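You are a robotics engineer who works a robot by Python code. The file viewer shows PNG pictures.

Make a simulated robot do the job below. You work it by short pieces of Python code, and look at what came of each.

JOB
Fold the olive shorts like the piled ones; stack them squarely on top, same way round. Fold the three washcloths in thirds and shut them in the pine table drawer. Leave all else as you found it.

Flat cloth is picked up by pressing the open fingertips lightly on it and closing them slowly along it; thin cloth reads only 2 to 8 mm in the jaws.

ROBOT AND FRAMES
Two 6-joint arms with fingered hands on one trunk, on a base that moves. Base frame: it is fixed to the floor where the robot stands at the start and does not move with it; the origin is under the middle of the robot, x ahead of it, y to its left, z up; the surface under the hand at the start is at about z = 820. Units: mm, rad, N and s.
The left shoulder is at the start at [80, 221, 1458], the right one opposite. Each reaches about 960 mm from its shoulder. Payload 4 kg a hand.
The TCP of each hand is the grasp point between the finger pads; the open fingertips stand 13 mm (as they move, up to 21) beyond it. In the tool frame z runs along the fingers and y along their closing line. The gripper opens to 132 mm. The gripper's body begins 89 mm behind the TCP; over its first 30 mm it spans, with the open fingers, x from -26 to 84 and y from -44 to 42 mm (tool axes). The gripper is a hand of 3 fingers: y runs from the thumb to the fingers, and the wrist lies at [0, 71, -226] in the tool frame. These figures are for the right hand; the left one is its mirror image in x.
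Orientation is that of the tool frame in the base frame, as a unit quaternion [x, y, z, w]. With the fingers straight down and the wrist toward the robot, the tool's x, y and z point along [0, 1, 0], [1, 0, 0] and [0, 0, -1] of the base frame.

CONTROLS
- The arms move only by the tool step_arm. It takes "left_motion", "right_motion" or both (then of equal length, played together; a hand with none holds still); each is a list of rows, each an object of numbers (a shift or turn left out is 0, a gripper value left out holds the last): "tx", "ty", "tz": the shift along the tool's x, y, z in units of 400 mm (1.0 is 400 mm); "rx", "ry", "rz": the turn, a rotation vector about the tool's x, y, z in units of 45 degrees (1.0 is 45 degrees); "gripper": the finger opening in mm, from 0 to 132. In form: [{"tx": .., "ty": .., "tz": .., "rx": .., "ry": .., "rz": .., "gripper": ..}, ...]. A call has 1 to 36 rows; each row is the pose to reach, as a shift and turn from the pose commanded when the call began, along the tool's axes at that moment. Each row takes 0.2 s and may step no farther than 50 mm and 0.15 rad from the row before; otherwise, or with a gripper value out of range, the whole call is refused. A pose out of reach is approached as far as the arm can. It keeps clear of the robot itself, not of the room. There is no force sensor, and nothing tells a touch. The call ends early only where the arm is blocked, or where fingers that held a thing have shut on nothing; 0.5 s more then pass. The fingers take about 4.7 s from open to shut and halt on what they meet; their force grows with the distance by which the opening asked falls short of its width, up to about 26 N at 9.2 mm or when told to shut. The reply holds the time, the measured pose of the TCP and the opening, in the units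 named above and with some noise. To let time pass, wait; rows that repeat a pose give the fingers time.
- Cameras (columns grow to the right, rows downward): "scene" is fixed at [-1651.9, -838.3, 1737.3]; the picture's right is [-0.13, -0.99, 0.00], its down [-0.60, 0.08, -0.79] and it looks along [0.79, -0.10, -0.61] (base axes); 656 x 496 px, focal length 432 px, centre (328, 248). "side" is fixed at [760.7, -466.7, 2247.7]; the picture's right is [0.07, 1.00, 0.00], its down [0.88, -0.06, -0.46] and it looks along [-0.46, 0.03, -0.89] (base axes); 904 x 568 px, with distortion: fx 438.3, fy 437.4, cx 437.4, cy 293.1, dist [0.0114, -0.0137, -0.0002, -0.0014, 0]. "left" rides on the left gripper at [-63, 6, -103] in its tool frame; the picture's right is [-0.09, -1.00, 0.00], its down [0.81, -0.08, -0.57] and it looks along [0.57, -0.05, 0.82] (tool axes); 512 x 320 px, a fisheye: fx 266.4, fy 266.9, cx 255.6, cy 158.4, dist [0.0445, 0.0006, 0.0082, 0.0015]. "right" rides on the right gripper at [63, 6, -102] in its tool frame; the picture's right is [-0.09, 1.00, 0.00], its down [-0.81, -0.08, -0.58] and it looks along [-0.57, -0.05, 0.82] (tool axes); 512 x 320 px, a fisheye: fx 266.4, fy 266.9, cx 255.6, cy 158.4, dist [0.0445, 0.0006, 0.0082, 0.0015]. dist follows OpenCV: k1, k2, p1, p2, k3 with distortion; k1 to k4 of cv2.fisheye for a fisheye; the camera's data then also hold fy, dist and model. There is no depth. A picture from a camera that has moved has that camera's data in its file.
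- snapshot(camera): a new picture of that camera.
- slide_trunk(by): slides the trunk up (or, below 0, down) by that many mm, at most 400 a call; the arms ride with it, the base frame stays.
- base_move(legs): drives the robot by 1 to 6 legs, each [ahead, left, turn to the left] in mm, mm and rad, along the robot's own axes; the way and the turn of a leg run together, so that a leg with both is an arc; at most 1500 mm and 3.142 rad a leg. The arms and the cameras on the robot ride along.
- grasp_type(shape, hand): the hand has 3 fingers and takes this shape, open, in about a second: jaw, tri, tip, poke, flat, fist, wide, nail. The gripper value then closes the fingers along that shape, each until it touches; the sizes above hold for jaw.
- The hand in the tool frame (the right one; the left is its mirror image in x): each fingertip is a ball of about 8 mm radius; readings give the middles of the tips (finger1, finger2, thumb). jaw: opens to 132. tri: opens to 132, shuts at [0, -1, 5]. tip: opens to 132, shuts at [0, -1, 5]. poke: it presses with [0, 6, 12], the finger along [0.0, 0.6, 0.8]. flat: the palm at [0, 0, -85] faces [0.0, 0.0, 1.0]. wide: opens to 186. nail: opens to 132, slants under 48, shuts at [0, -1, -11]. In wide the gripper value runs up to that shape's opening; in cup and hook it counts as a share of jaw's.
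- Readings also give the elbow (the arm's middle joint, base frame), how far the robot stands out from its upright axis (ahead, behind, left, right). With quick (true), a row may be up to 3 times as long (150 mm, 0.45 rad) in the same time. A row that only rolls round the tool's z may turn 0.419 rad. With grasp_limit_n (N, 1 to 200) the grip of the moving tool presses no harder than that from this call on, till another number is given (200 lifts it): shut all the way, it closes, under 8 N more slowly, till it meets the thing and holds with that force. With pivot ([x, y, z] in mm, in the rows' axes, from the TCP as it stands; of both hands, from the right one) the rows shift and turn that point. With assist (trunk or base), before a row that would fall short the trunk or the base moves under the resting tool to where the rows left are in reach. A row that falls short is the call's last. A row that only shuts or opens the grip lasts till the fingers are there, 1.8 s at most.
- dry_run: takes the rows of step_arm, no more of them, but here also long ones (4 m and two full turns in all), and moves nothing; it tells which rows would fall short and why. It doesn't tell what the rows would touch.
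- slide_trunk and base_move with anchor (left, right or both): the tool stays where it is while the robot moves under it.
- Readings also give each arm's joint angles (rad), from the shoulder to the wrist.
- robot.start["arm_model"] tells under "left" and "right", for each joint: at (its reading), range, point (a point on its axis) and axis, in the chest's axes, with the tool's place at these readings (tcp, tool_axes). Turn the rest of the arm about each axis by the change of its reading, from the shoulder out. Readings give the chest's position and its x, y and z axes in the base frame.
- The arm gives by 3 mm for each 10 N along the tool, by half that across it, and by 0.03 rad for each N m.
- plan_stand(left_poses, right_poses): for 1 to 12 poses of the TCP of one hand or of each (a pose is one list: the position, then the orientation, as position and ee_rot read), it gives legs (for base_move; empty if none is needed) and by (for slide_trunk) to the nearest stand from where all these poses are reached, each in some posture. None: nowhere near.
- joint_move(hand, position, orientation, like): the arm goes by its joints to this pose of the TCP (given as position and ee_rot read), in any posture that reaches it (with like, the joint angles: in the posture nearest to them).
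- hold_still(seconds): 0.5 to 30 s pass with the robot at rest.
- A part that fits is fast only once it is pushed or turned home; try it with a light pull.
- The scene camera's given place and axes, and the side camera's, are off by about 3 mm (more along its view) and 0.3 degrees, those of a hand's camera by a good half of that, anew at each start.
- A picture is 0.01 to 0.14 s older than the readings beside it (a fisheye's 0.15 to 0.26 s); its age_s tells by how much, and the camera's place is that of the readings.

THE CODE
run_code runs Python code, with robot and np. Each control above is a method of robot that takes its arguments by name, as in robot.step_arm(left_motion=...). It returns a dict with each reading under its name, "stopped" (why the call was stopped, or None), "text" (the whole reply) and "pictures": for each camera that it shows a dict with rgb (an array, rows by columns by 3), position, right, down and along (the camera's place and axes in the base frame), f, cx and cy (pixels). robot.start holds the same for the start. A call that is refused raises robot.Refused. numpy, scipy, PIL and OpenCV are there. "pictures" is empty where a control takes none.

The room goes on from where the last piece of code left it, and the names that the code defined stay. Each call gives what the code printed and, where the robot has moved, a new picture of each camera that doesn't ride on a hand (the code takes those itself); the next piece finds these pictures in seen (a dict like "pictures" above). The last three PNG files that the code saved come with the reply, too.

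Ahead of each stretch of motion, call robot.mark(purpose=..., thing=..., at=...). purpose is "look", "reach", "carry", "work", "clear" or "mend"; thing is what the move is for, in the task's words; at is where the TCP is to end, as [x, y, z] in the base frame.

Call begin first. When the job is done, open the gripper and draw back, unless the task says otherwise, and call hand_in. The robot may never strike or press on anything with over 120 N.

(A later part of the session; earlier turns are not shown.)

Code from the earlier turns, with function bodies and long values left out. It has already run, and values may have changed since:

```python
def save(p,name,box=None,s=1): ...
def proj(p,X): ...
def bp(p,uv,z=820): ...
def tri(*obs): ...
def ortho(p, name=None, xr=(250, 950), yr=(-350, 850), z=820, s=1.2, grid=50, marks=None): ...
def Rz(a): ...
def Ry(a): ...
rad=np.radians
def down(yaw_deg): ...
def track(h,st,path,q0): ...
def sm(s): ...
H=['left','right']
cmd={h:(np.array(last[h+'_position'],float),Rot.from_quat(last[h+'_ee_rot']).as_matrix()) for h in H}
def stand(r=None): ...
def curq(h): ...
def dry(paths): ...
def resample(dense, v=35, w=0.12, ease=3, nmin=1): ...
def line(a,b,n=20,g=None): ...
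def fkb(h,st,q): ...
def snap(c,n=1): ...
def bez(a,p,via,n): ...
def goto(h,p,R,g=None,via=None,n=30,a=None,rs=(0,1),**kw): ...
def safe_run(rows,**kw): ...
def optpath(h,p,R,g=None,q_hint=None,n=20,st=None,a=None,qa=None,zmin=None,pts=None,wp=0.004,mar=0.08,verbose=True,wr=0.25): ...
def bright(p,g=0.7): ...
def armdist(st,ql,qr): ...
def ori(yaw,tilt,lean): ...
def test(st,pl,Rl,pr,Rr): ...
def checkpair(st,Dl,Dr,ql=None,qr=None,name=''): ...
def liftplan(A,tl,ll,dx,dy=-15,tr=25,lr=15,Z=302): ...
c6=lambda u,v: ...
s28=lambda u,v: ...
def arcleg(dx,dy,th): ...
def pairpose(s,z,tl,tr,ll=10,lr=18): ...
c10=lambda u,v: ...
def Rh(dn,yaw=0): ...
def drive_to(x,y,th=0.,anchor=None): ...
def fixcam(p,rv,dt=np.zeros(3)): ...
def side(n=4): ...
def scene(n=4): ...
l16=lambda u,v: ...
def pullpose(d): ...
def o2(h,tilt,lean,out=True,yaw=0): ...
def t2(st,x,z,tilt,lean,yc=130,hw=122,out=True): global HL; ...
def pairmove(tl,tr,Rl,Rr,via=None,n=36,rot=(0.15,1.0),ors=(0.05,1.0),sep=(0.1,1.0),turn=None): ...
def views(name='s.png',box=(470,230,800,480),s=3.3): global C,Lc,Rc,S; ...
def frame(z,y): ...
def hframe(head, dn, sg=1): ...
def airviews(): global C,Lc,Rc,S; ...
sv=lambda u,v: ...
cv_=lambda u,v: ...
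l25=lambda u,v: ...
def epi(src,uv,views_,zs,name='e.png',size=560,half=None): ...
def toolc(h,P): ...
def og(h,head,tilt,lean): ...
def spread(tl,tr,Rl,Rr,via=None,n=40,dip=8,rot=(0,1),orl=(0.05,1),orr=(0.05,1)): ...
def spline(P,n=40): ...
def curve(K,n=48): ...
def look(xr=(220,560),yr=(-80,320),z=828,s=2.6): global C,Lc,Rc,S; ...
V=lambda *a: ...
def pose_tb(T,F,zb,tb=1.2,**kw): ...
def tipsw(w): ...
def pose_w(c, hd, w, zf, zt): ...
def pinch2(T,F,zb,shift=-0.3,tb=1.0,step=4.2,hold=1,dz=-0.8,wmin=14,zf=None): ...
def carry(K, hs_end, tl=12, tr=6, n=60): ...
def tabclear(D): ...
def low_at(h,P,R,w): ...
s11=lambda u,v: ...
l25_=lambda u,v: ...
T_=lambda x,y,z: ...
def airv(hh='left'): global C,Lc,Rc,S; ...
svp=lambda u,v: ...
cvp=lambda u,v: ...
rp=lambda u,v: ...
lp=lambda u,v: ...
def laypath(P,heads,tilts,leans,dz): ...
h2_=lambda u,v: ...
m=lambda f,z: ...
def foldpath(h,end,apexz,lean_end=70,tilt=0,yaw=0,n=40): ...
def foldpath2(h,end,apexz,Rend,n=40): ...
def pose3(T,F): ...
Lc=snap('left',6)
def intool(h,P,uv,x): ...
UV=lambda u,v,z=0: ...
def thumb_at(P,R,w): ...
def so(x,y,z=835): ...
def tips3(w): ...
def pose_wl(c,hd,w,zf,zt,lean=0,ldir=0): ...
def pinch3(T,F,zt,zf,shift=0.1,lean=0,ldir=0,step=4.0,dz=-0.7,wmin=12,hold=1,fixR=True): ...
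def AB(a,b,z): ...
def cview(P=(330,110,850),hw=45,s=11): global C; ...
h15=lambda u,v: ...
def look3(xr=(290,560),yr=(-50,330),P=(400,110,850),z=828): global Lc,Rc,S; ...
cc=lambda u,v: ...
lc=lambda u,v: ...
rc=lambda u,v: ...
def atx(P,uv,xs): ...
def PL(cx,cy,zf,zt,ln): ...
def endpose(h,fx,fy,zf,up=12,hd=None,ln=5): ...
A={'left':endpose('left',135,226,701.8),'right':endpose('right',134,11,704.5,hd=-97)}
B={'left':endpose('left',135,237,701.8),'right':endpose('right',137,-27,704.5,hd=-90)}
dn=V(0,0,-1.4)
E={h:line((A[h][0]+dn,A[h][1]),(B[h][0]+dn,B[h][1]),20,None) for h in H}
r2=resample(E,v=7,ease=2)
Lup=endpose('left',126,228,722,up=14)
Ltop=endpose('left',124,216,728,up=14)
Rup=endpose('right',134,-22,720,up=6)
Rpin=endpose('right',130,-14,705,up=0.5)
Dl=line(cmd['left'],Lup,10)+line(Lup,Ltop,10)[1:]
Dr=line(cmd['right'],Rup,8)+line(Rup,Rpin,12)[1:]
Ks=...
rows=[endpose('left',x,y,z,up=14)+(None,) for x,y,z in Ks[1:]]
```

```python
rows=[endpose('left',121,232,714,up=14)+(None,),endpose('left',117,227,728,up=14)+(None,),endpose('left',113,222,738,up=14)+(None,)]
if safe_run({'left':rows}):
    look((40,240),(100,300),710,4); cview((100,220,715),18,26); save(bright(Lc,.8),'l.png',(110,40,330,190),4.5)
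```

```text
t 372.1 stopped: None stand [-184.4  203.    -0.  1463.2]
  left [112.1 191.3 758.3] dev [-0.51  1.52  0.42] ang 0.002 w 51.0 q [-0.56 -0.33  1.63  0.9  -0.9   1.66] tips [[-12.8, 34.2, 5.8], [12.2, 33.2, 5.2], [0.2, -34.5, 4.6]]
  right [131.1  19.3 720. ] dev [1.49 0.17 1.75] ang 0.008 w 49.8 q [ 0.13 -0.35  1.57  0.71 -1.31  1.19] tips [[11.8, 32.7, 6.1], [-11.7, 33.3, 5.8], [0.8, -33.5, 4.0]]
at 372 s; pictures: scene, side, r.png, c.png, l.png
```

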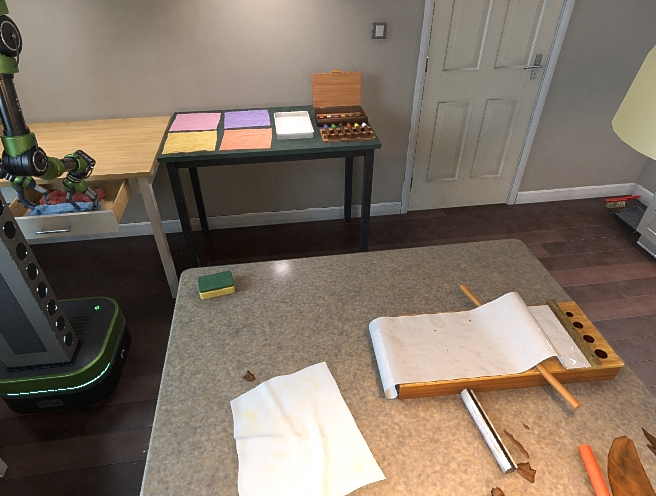

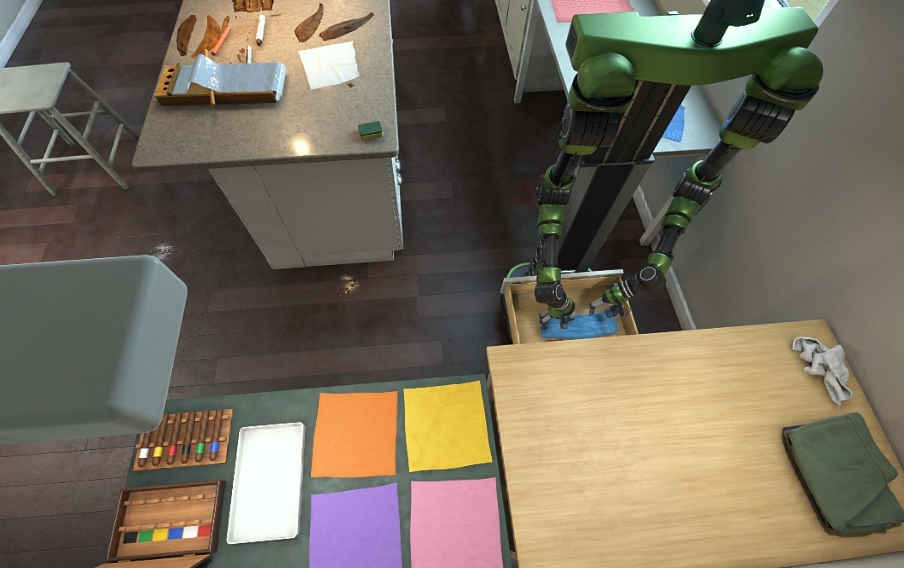

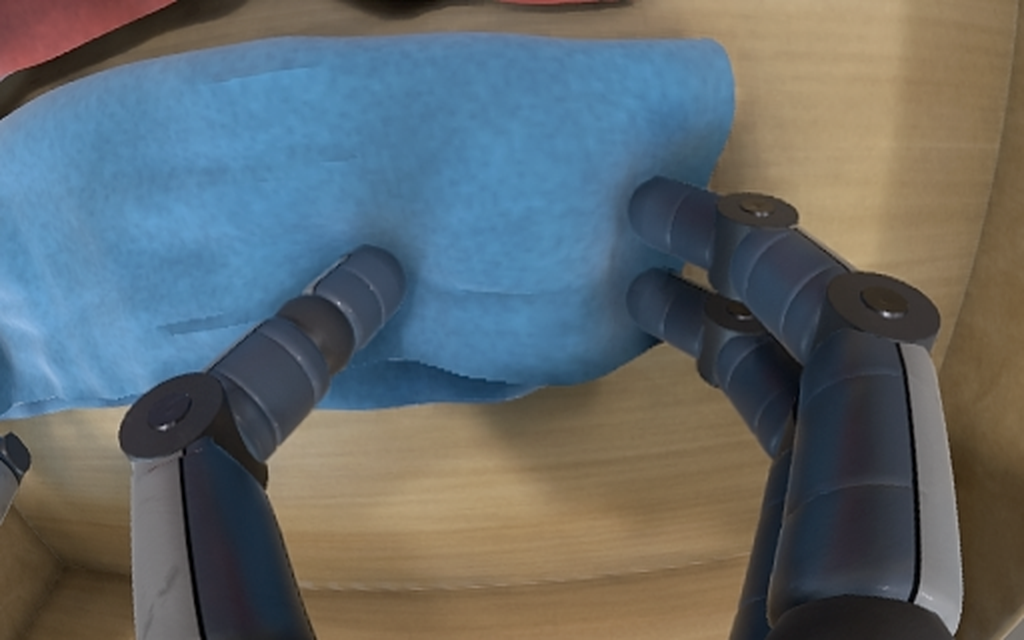

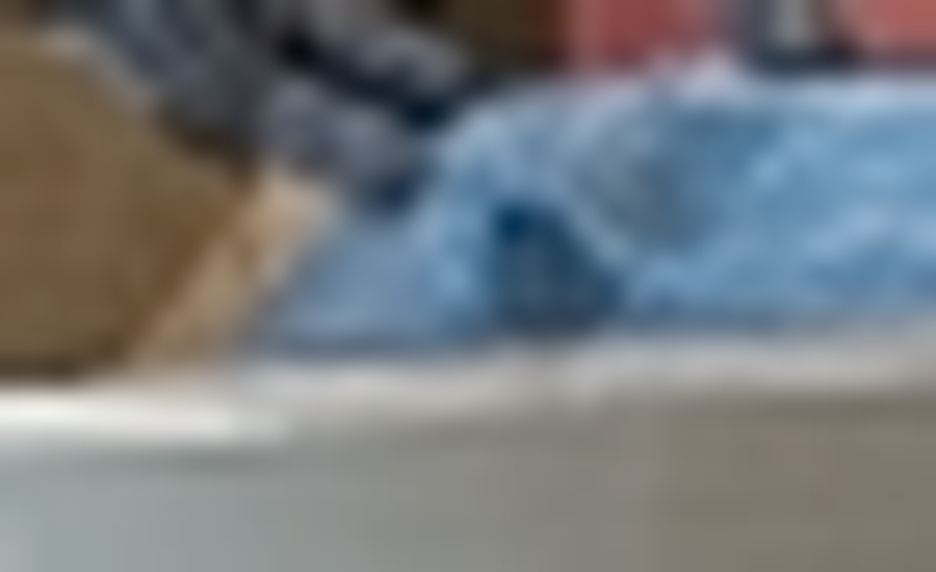

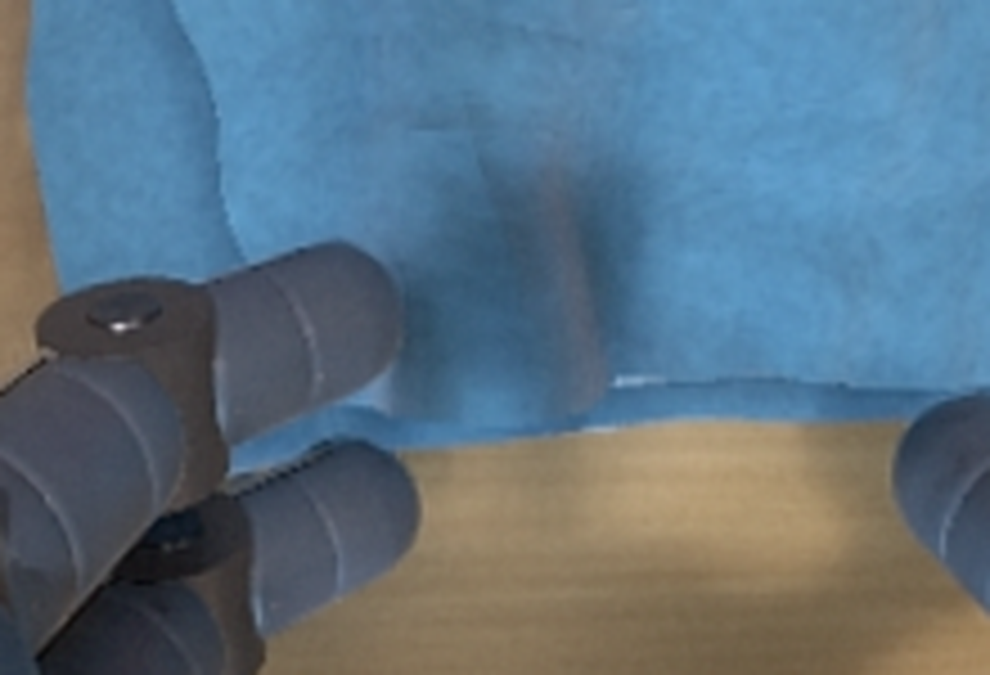

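```python
lc=lambda u,v:(110+u/4.5-.5,40+v/4.5-.5)
for nm,uv,z in (('crest hem',(500,418),730),('crest',(520,300),730),('corner',(335,405),712),('hem',(700,380),715),('fold1',(700,422),705)): print(nm,bp(Lc,lc(*uv),z).round())
cx=bp(Lc,lc(500,418),730); X=cx[0]+19; Y=cx[1]+5
Ks=[(X,Y+4,733),(X,Y,722),(X,Y-1,710),(X,Y,705.2),(X,Y+7,705),(X,Y+14,705),(X,Y+18,705.2),(X,Y+18,712)]
rows=[endpose('left',x,y,z,up=14)+(None,) for x,y,z in Ks]
print(X,Y)
if safe_run({'left':rows}):
    up={h:line(cmd[h],(cmd[h][0]+V(-8,0,62),cmd[h][1]),10) for h in H}
    robot.mark(purpose='clear',thing='blue washcloth',at=[float(x) for x in up['right'][-1][0]])
    safe_run(resample(up,v=25,ease=2)); look((40,300),(-80,300),710,2.6)
```

```text
crest hem [104. 205. 730.]
crest [119. 203. 730.]
corner [ 98. 227. 712.]
hem [103. 177. 715.]
fold1 [ 92. 173. 705.]
122.92593978610387 210.18789104304
t 374.4 stopped: None stand [-184.3  203.    -0.  1463.2]
  left [122.  197.2 731.6] dev [-0.53  1.23 -0.28] ang 0.002 w 51.8 q [-0.51 -0.29  1.51  0.95 -0.89  1.56] tips [[-12.8, 34.2, 5.8], [11.8, 34.7, 5.9], [0.2, -34.5, 4.6]]
  right [131.1  19.5 719.9] dev [1.49 0.37 1.65] ang 0.008 w 50.4 q [ 0.12 -0.35  1.57  0.71 -1.31  1.19] tips [[11.8, 32.7, 6.1], [-11.7, 33.3, 5.8], [0.8, -33.5, 4.0]]
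t 375.8 stopped: None stand [-184.4  203.    -0.  1463.2]
  left [114.5 197.9 793.8] dev [-0.03  1.93 -0.08] ang 0.001 w 51.2 q [-0.53 -0.37  1.76  0.85 -0.99  1.74] tips [[-11.6, 32.4, 5.1], [12.1, 32.5, 4.6], [0.2, -34.5, 4.6]]
  right [121.5  20.  779.3] dev [-0.11  0.87 -0.95] ang 0.005 w 49.3 q [ 0.12 -0.43  1.81  0.68 -1.43  1.3 ] tips [[11.8, 32.7, 6.1], [-11.7, 33.3, 5.8], [0.7, -34.6, 4.8]]
at 376 s; pictures: scene, side, o.png, l.png, r.png
```

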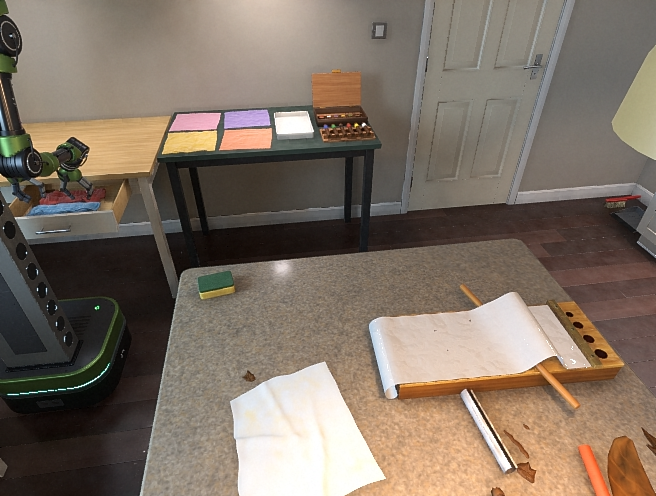

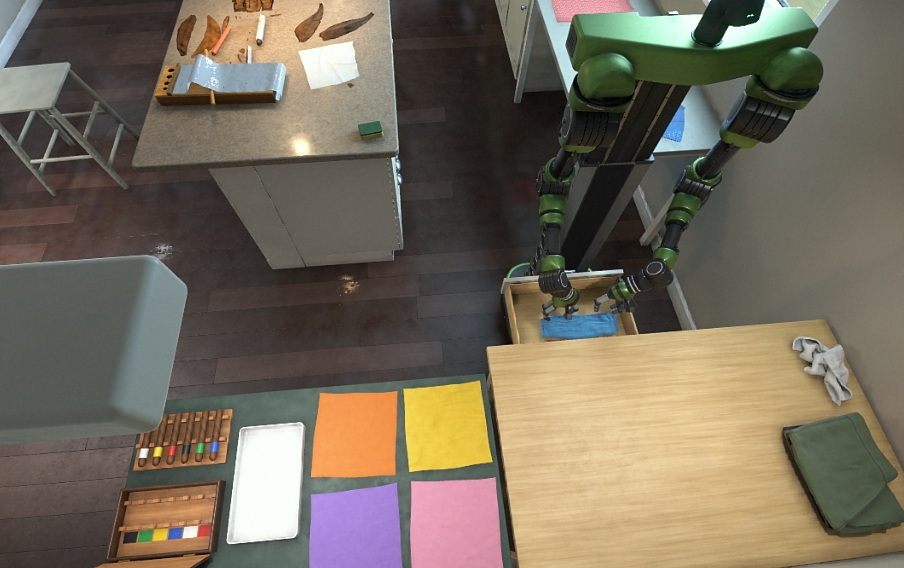

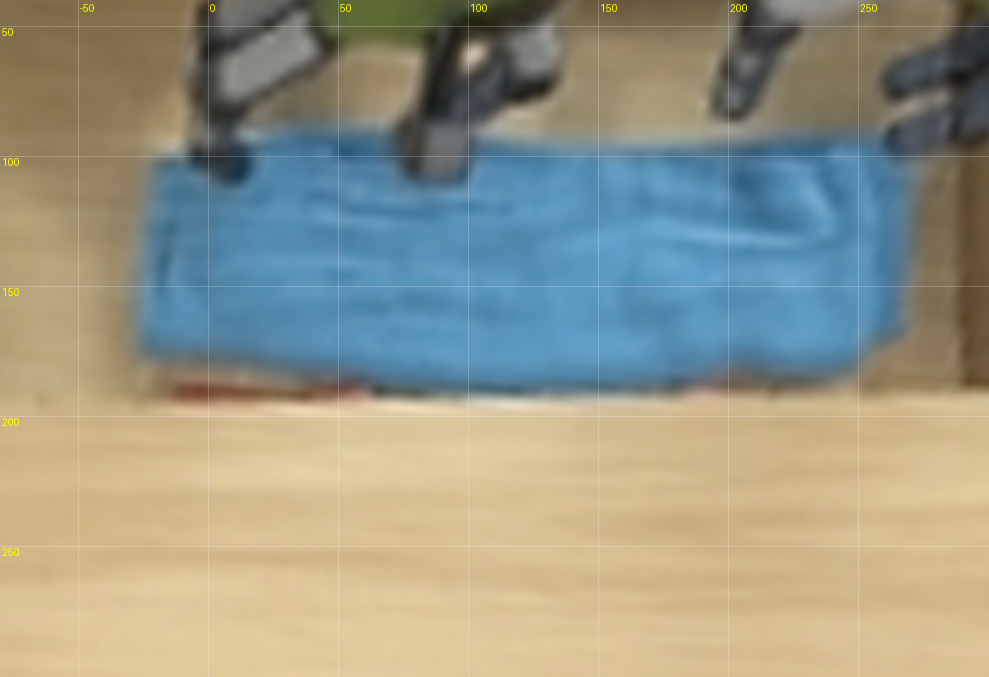

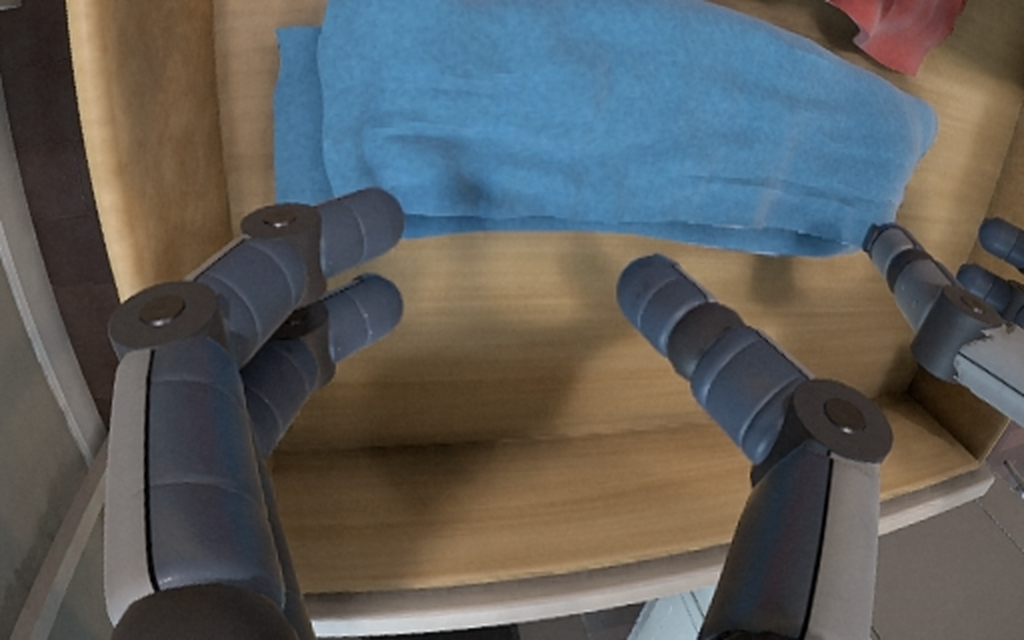

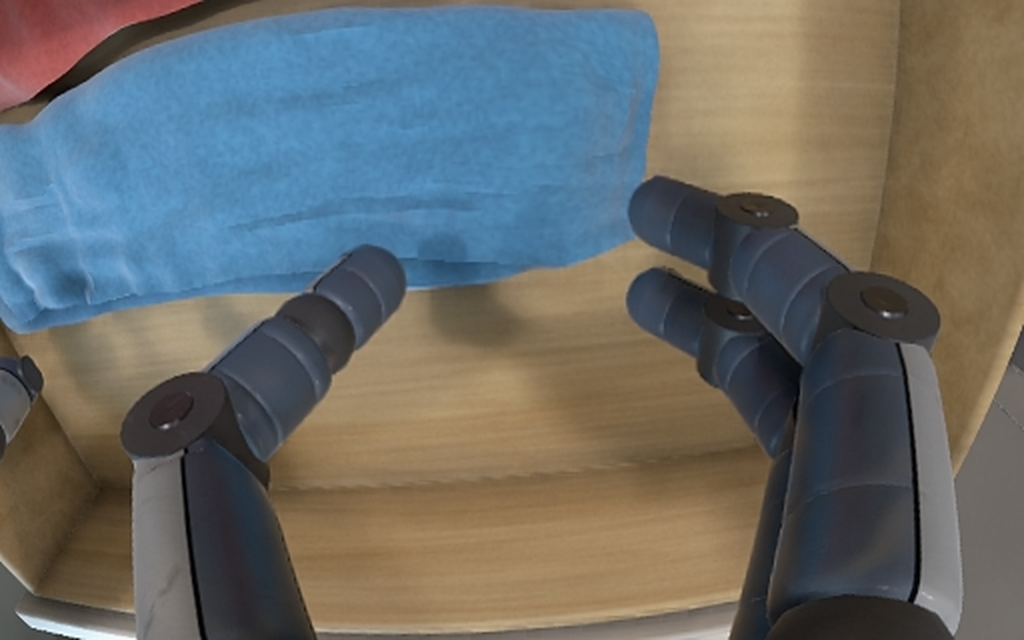

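```python
S=side(12); ortho(bright(S,1.0),'o.png',(220,620),(640,1000),z=830,s=2.8)
q=proj(S,[V(400,860,830)])[0]; save(S,'s.png',(int(q[0])-55,int(q[1])-55,int(q[0])+55,int(q[1])+55),9)
```

```text
at 376 s; pictures: o.png, s.png
```

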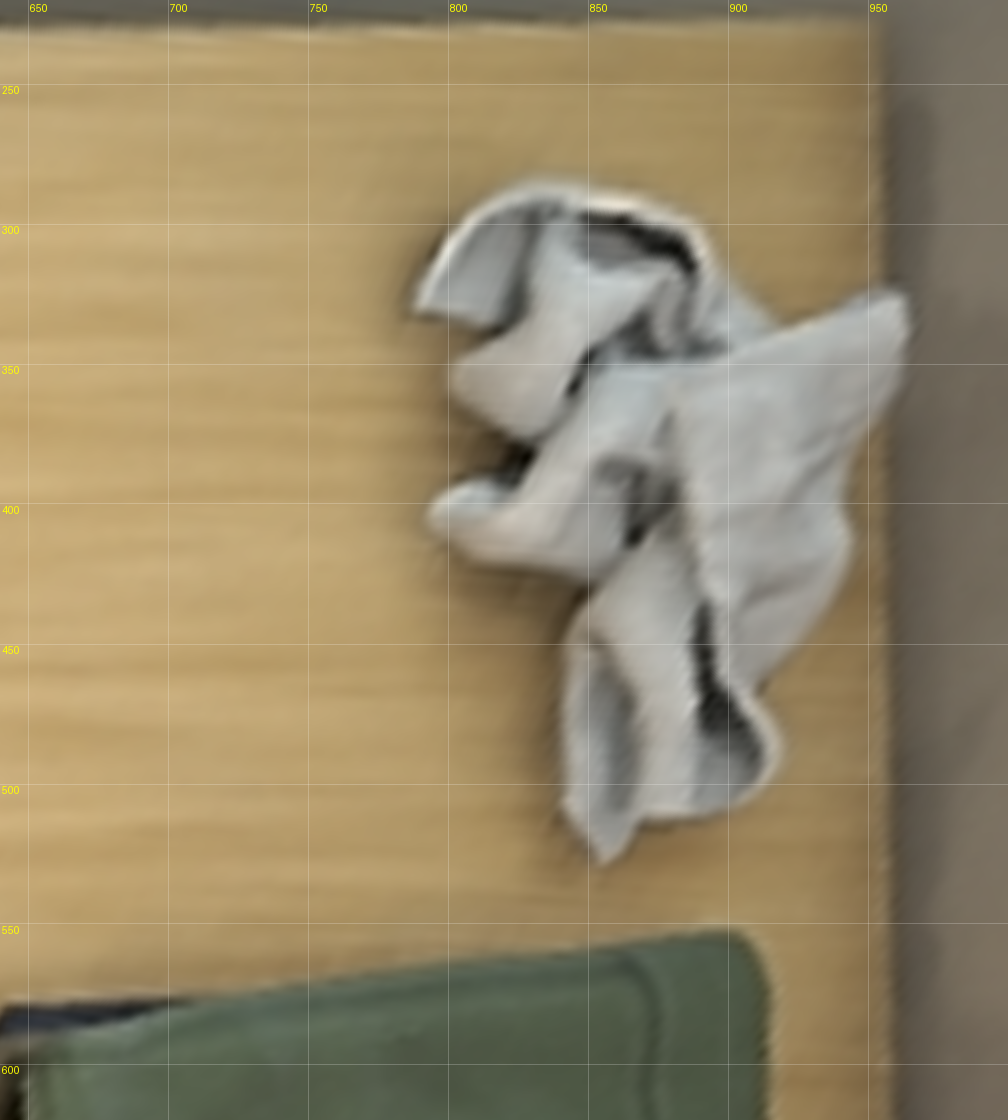

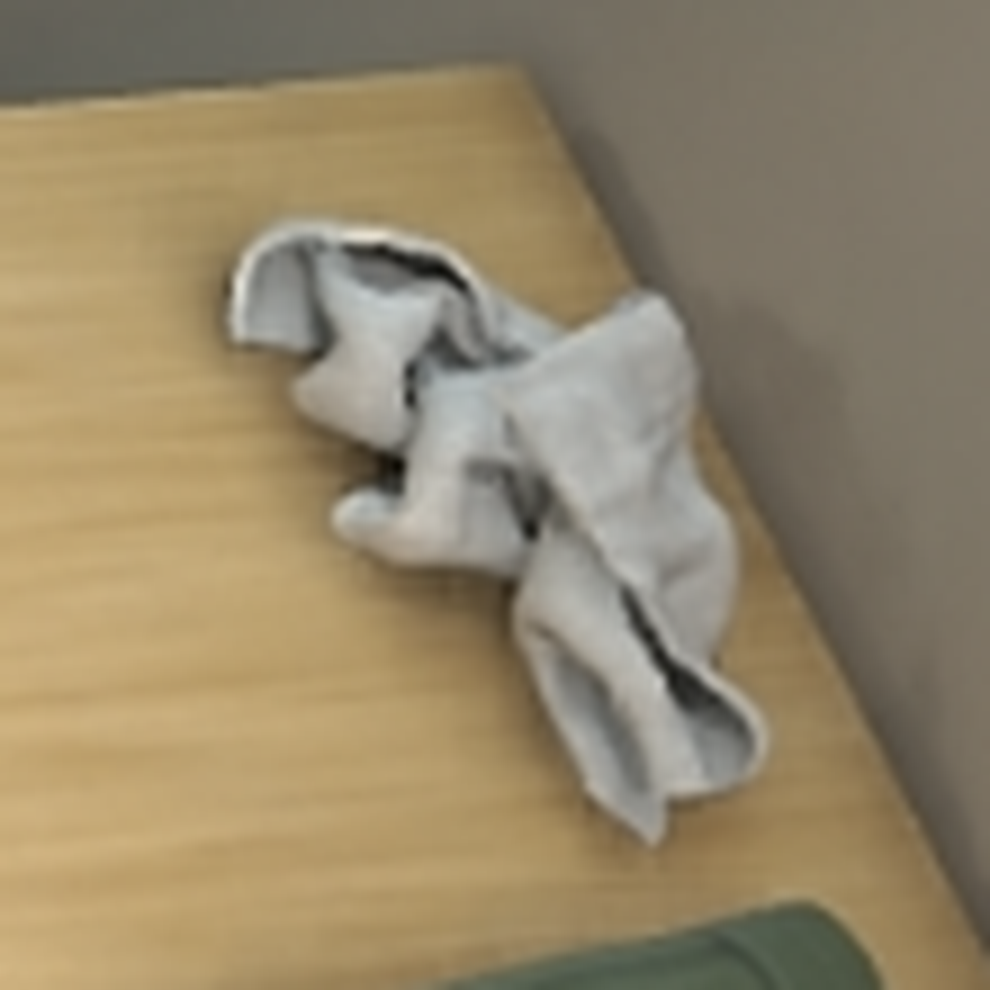

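```python
st=stand()
Rg=Rz(rad(58))@Ry(-rad(38))@down(0)
pg=V(300,762,905)
a0=cmd['left']; b0=cmd['right']
ptsL=bez(a0[0],pg,[a0[0]+V(-10,10,190),pg+V(-60,-220,70)],20)
Dl=optpath('left',pg,Rg,g=44,pts=ptsL)
pw=V(385,60,1030); Rw=hframe(100,38,1)
ptsR=bez(b0[0],pw,[b0[0]+V(-10,0,190),pw+V(-130,-20,0)],20)
Dr=optpath('right',pw,Rw,g=34,pts=ptsR)
ql,qr,ok=checkpair(st,Dl,Dr); print(tabclear({'left':Dl[:12],'right':Dr[:12]}))
print([d[0].round().tolist() for d in Dl[::4]]); print([d[0].round().tolist() for d in Dr[::4]])
print([fkb('left',st,q)[2][2].round().tolist() for q in track('left',st,Dl,curq('left'))[0][::10]])
rows=resample({'left':Dl,'right':Dr},v=42,w=0.13,ease=3); print(len(rows['left'])); print(dry(rows))
```

```text
left goal err 0.000 path err 0.001 q [ 0.65  0.17  1.59  0.01 -1.8   0.37] margins [1.22 0.77 0.67 2.02 0.21 1.25] min z 794 dev 128
right goal err 0.142 path err 0.142 q [ 0.23  0.23  1.63  0.97 -1.38  3.  ] margins [1.63 0.71 0.68 1.89 0.49 0.  ] min z 780 dev 81
 errL 0.001 errR 0.142 marL [1.22 0.77 0.67 2.02 0.21 1.25] marR [1.63 0.71 0.68 1.89 0.49 0.  ] dist 177
(np.float64(59.9), np.float64(128.6))
[[115.0, 196.0, 794.0], [147.0, 224.0, 807.0], [178.0, 258.0, 820.0], [209.0, 299.0, 832.0], [239.0, 349.0, 842.0], [266.0, 407.0, 852.0], [290.0, 472.0, 861.0], [306.0, 543.0, 871.0], [314.0, 616.0, 881.0], [313.0, 690.0, 892.0], [300.0, 762.0, 905.0]]
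[[122.0, 19.0, 780.0], [146.0, 24.0, 804.0], [169.0, 29.0, 830.0], [194.0, 35.0, 858.0], [220.0, 41.0, 886.0], [247.0, 46.0, 913.0], [274.0, 51.0, 940.0], [302.0, 55.0, 964.0], [329.0, 58.0, 987.0], [357.0, 59.0, 1008.0], [385.0, 60.0, 1030.0]]
[[-191.0, 477.0, 1101.0], [-188.0, 448.0, 1097.0], [-155.0, 422.0, 1090.0], [-87.0, 429.0, 1087.0], [-21.0, 485.0, 1101.0]]
18
right hand would fall short: row 16, 17, 18 (row 16: joint 6 at its end (1 is at the shoulder); short by 4.0 mm and 0.017 rad; another posture of the arm reaches the last pose; with assist the robot looks for a place from which the rows are in reach)
left fingertips at the last pose, as now bent (base frame): [[327.0, 781.0, 921.0], [306.0, 794.0, 921.0], [288.0, 743.0, 880.0]]
right fingertips at the last pose, as now bent (base frame): [[353.0, 53.0, 1017.0], [350.0, 66.0, 1036.0], [418.0, 71.0, 1027.0]]
at 376 s; pictures: scene, side
```

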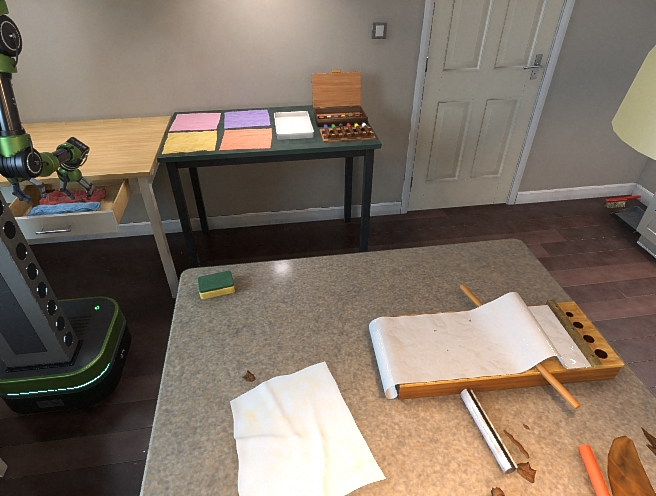

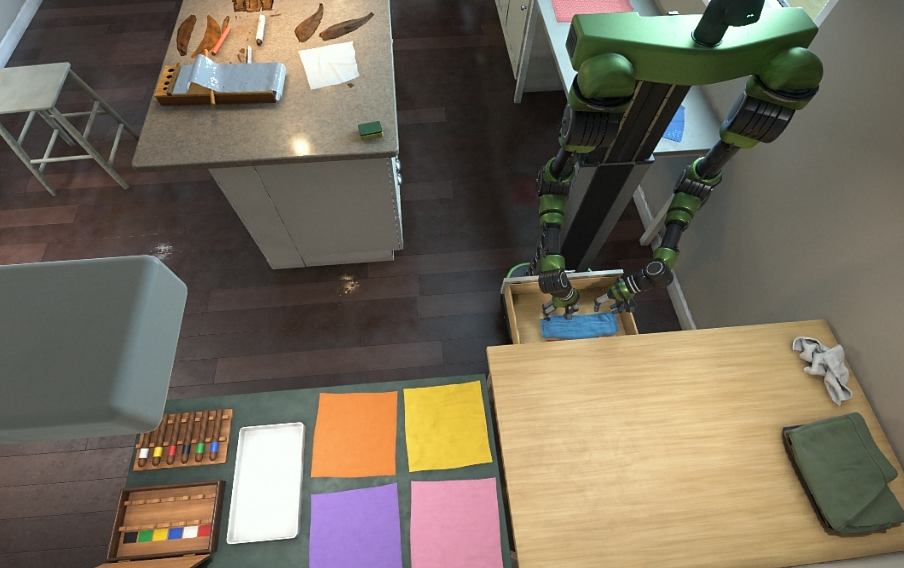

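```python
Dl=goto('left',pg,Rg,g=44,via=[a0[0]+V(-10,10,170),pg+V(-60,-220,60)],n=40,rs=(0.1,1))
pw=V(300,20,1000); Rw=hframe(45,35,-1)
Dr=goto('right',pw,Rw,g=36,via=[b0[0]+V(-10,0,150),pw+V(-100,-10,0)],n=40,rs=(0.15,1))
ql,qr,ok=checkpair(st,Dl,Dr); print(tabclear({'left':Dl[:12],'right':Dr[:20]}))
print([d[0].round().tolist() for d in Dl[::4]])
rows=resample({'left':Dl,'right':Dr},v=42,w=0.13,ease=3); print(len(rows['left']))
robot.mark(purpose='reach',thing='grey washcloth: a corner',at=[322.,795.,845.])
if ok and safe_run(rows): look((220,560),(660,1000),830,2.8)
```

```text
left lean 10 err 0.001 q [ 0.65  0.17  1.59  0.01 -1.8   0.37] margins [1.24 0.66 0.29 2.06 0.07 1.2 ] OK
right lean 65 err 0.067 q [ 0.41 -0.08  1.89  1.18 -2.01  0.47] margins [0.89 0.36 0.55 1.53 0.05 2.02] BAD
 errL 0.001 errR 0.067 marL [1.22 0.66 0.29 2.02 0.07 1.2 ] marR [0.89 0.36 0.55 1.53 0.   1.7 ] dist 177
(np.float64(64.9), np.float64(108.2))
[[115.0, 196.0, 794.0], [116.0, 208.0, 840.0], [124.0, 238.0, 876.0], [139.0, 281.0, 904.0], [158.0, 336.0, 924.0], [181.0, 400.0, 936.0], [206.0, 471.0, 941.0], [232.0, 545.0, 940.0], [257.0, 620.0, 933.0], [280.0, 693.0, 921.0], [300.0, 762.0, 905.0]]
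25
at 376 s; pictures: none, as the robot has not moved
```

```python
pw=V(330,20,1000); Rw=hframe(28,33,-1)@Rz(rad(-25))
Dr=goto('right',pw,Rw,g=36,via=[b0[0]+V(-10,0,150),pw+V(-110,-10,0)],n=40,rs=(0.15,1))
print((Rw).round(2))
ql,qr,ok=checkpair(st,Dl,Dr); print(tabclear({'left':Dl[:12],'right':Dr[:20]}))
rows=resample({'left':Dl,'right':Dr},v=44,w=0.135,ease=3); print(len(rows['left']))
if ok and safe_run(rows): look((220,560),(660,1000),830,2.8)
```

```text
right lean 0 err 0.001 q [ 0.31 -0.14  2.    0.91 -1.83  0.27] margins [1.56 0.65 0.29 1.97 0.16 1.59] OK
[[ 0.24  0.63  0.74]
 [ 0.6  -0.69  0.39]
 [ 0.76  0.35 -0.54]]
 errL 0.001 errR 0.001 marL [1.22 0.66 0.29 2.02 0.07 1.2 ] marR [1.56 0.65 0.29 1.96 0.16 1.59] dist 177
(np.float64(64.9), np.float64(128.6))
18
t 380.6 stopped: None stand [-184.3  203.    -0.  1463.2]
  left [301.3 762.9 904.2] dev [ 1.3  0.9 -0.8] ang 0.003 w 44.2 q [ 0.64  0.19  1.57  0.01 -1.78  0.38] tips [[-11.0, 29.8, 4.9], [11.7, 29.0, 5.2], [-0.3, -31.4, 4.0]]
  right [330.1  21.3 999.6] dev [ 0.1  1.3 -0.4] ang 0.007 w 37.5 q [ 0.3  -0.13  2.    0.9  -1.82  0.27] tips [[11.8, 25.9, 4.9], [-12.1, 25.8, 5.0], [-0.1, -27.7, 4.3]]
at 381 s; pictures: scene, side, o.png, l.png, r.png
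```

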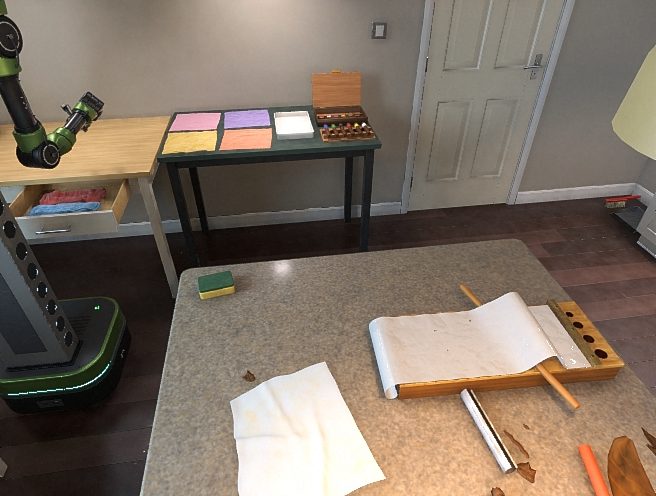

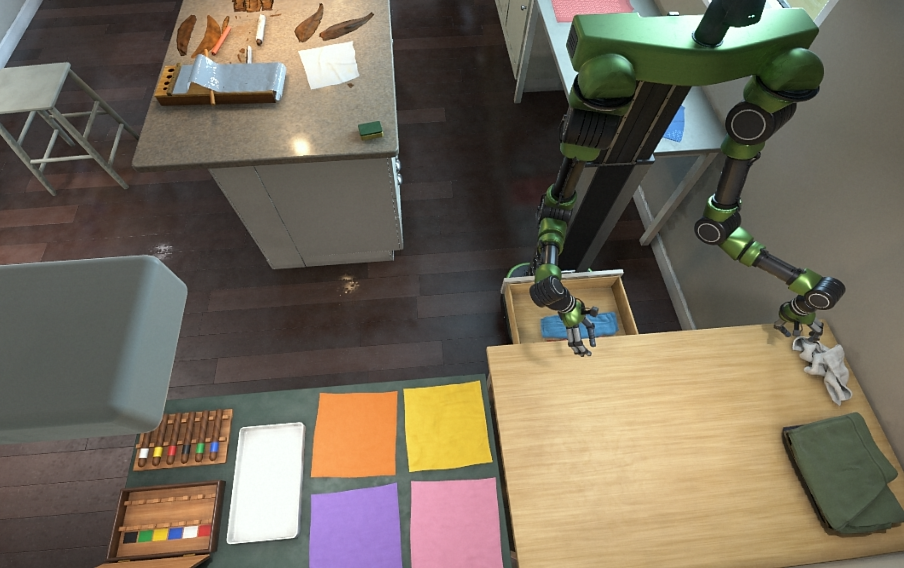

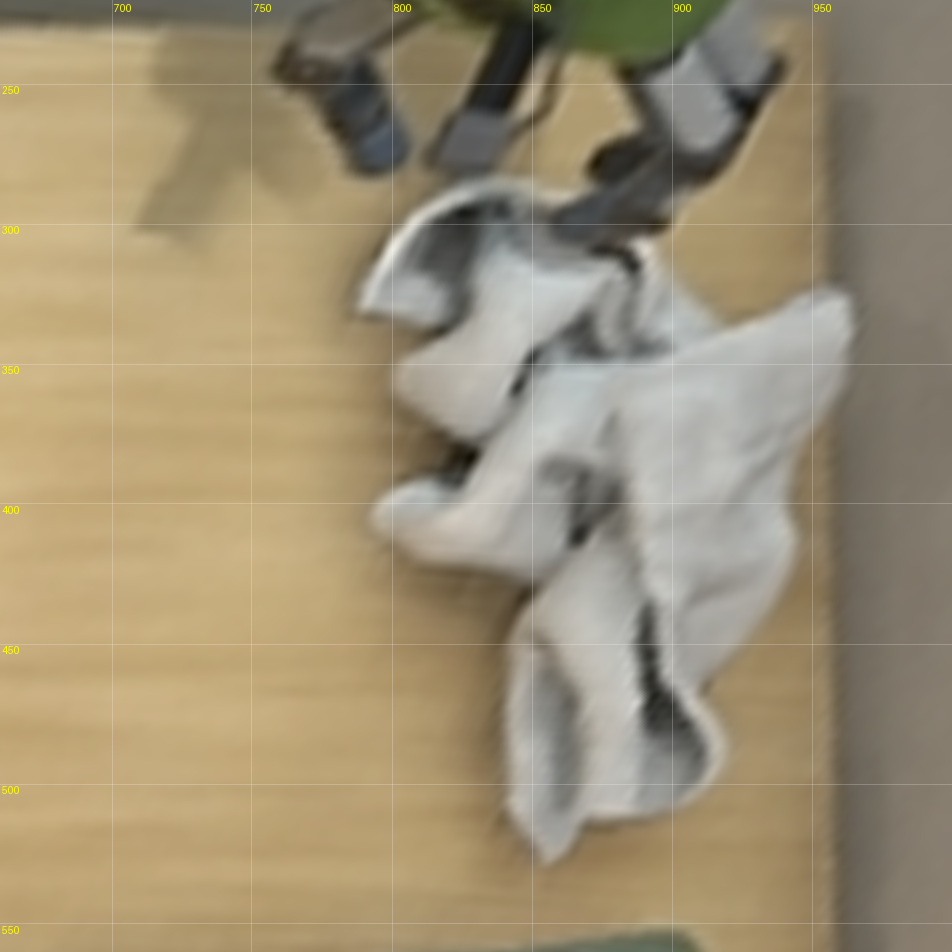

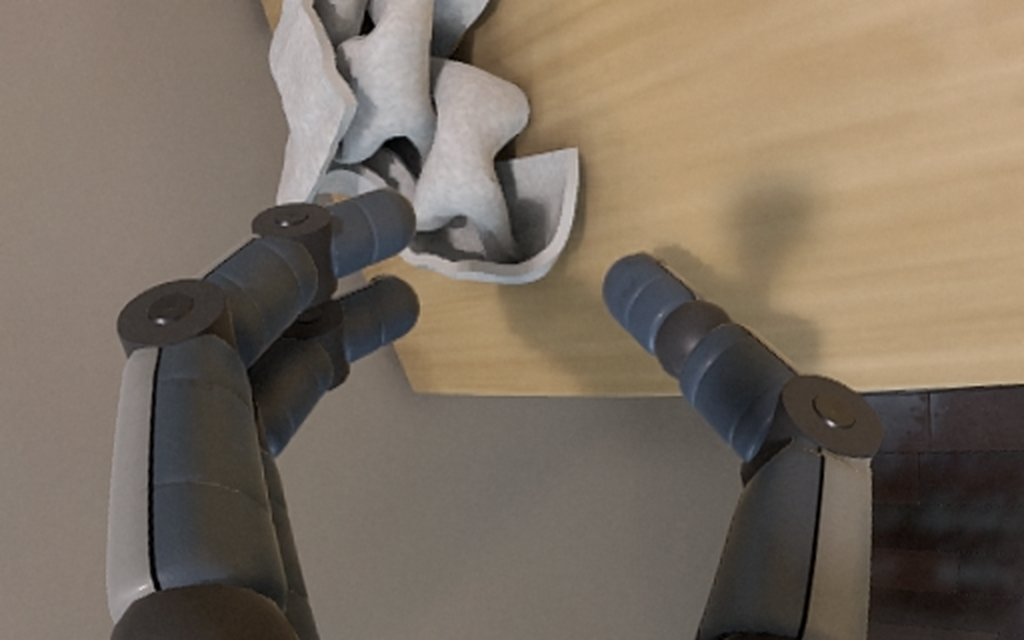

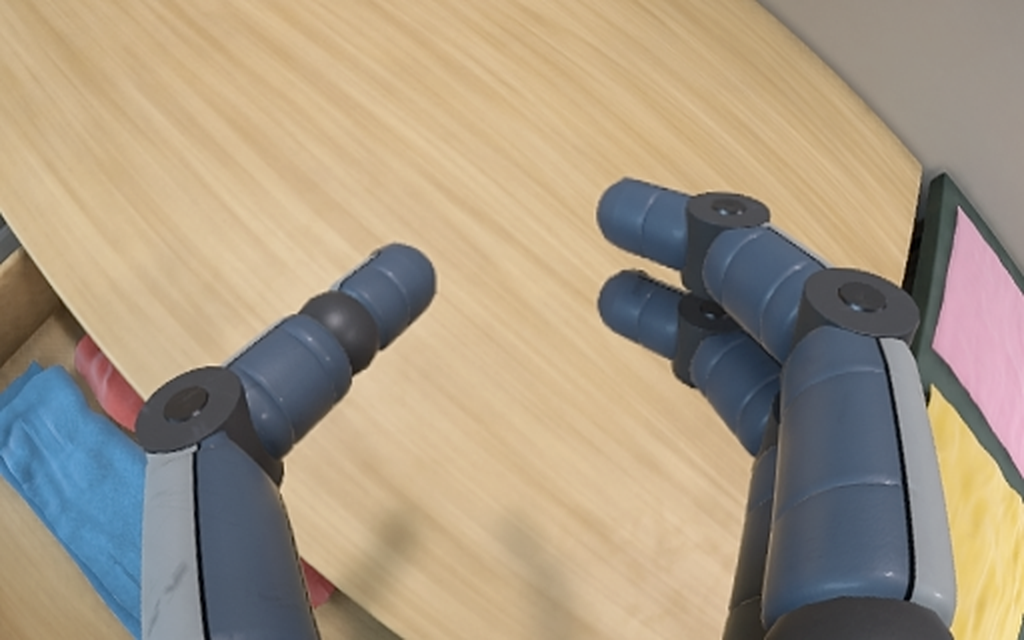

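```python
S=side(12)
def so(x,y,z=830): return proj(S,[V(x,y,z)])[0]
print('corner',tri((Lc,h2_(576,151)),(S,so(330,789))))
rim=[(330,789),(320,793),(310,798),(303,804),(296,812),(290,822),(286,834),(286,848),(289,862)]
def match(P,uv,poly):
    best=None
    pp=curve(poly,80)
    for x,y in pp:
        X,e=tri((P,uv),(S,so(x,y)))
        if best is None or e[0]<best[1]: best=(X.round(),round(e[0],1))
    return best
for uv in ((573,180),(569,210),(558,242),(545,262),(527,273),(470,272)): print(uv,match(Lc,h2_(*uv),rim))
print('other edge',[bp(Lc,h2_(500,162),z).round() for z in (824,832)],[bp(Lc,h2_(540,154),z).round() for z in (824,832)])
print('lobe',tri((Lc,h2_(528,110)),(S,so(354,801))),[bp(Lc,h2_(505,200),z).round() for z in (830,845,860)])
save(bright(Lc,.9),'l.png',(170,10,330,160),6)
```

```text
corner (array([327.4 , 790.5 , 824.97]), [2.623830696849312, 2.6238306968494833])
(573, 180) (array([319., 766., 867.]), 1.1)
(569, 210) (array([307., 801., 825.]), 1.7)
(558, 242) (array([280., 876., 741.]), 1.2)
(545, 262) (array([271., 882., 751.]), 0.0)
(527, 273) (array([280., 849., 804.]), 0.2)
(470, 272) (array([299., 814., 869.]), 0.1)
other edge [array([332., 825., 824.]), array([332., 818., 832.])] [array([329., 804., 824.]), array([329., 798., 832.])]
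lobe (array([348.93, 813.18, 813.31]), [2.134587632542418, 2.1345876325423014]) [array([317., 824., 830.]), array([318., 810., 845.]), array([318., 797., 860.])]
at 381 s; pictures: l.png
```

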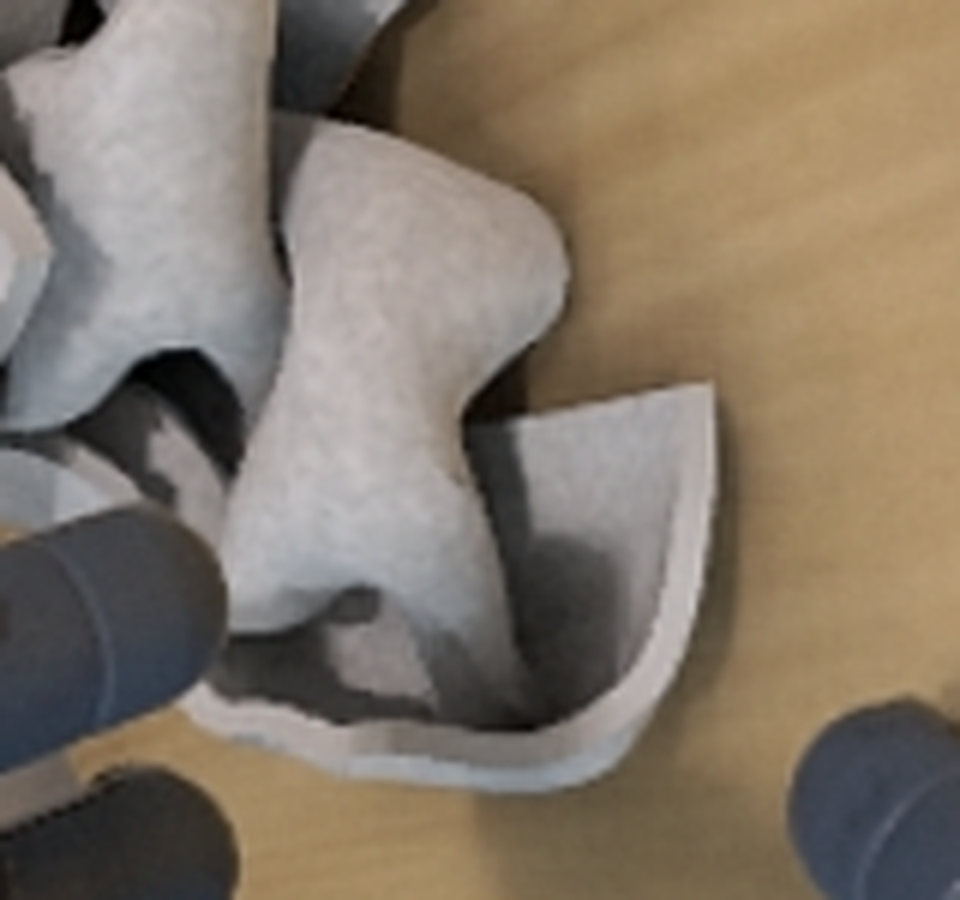

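```python
L0=Lc
Rg2=Rz(rad(82))@Ry(-rad(36))@down(0); pg2=V(310,768,880)
Dl=line(cmd['left'],(pg2,Rg2),20,30)
qs,es=track('left',st,Dl,curq('left')); print(es.max(),qs[-1])
if es.max()<5e-3 and safe_run(resample({'left':Dl},v=15,w=0.11,ease=2)):
    Lc=snap('left',4); save(bright(Lc,.9),'l.png',None,2); save(bright(Lc,.9),'r.png',(170,60,360,220),5)
print(L0['position'],Lc['position'])
```

```text
0.00035826174366939876 [ 0.6   0.27  1.39  0.05 -1.71  0.84]
t 382.3 stopped: None stand [-184.4  203.    -0.  1463.2]
  left [310.9 768.3 879.1] dev [ 0.9  0.3 -0.9] ang 0.002 w 30.0 q [ 0.59  0.29  1.37  0.05 -1.7   0.85] tips [[-12.3, 22.8, 4.7], [12.9, 23.0, 4.8], [0.4, -23.6, 3.1]]
  right [330.1  21.2 999.7] dev [ 0.1  1.2 -0.3] ang 0.007 w 37.5 q [ 0.3  -0.13  2.    0.9  -1.82  0.27] tips [[11.8, 25.9, 4.9], [-12.1, 25.8, 5.0], [-0.1, -27.7, 4.3]]
[324.2 680.5 989.1] [365.8 704.9 966.1]
at 382 s; pictures: scene, side, l.png, r.png
```

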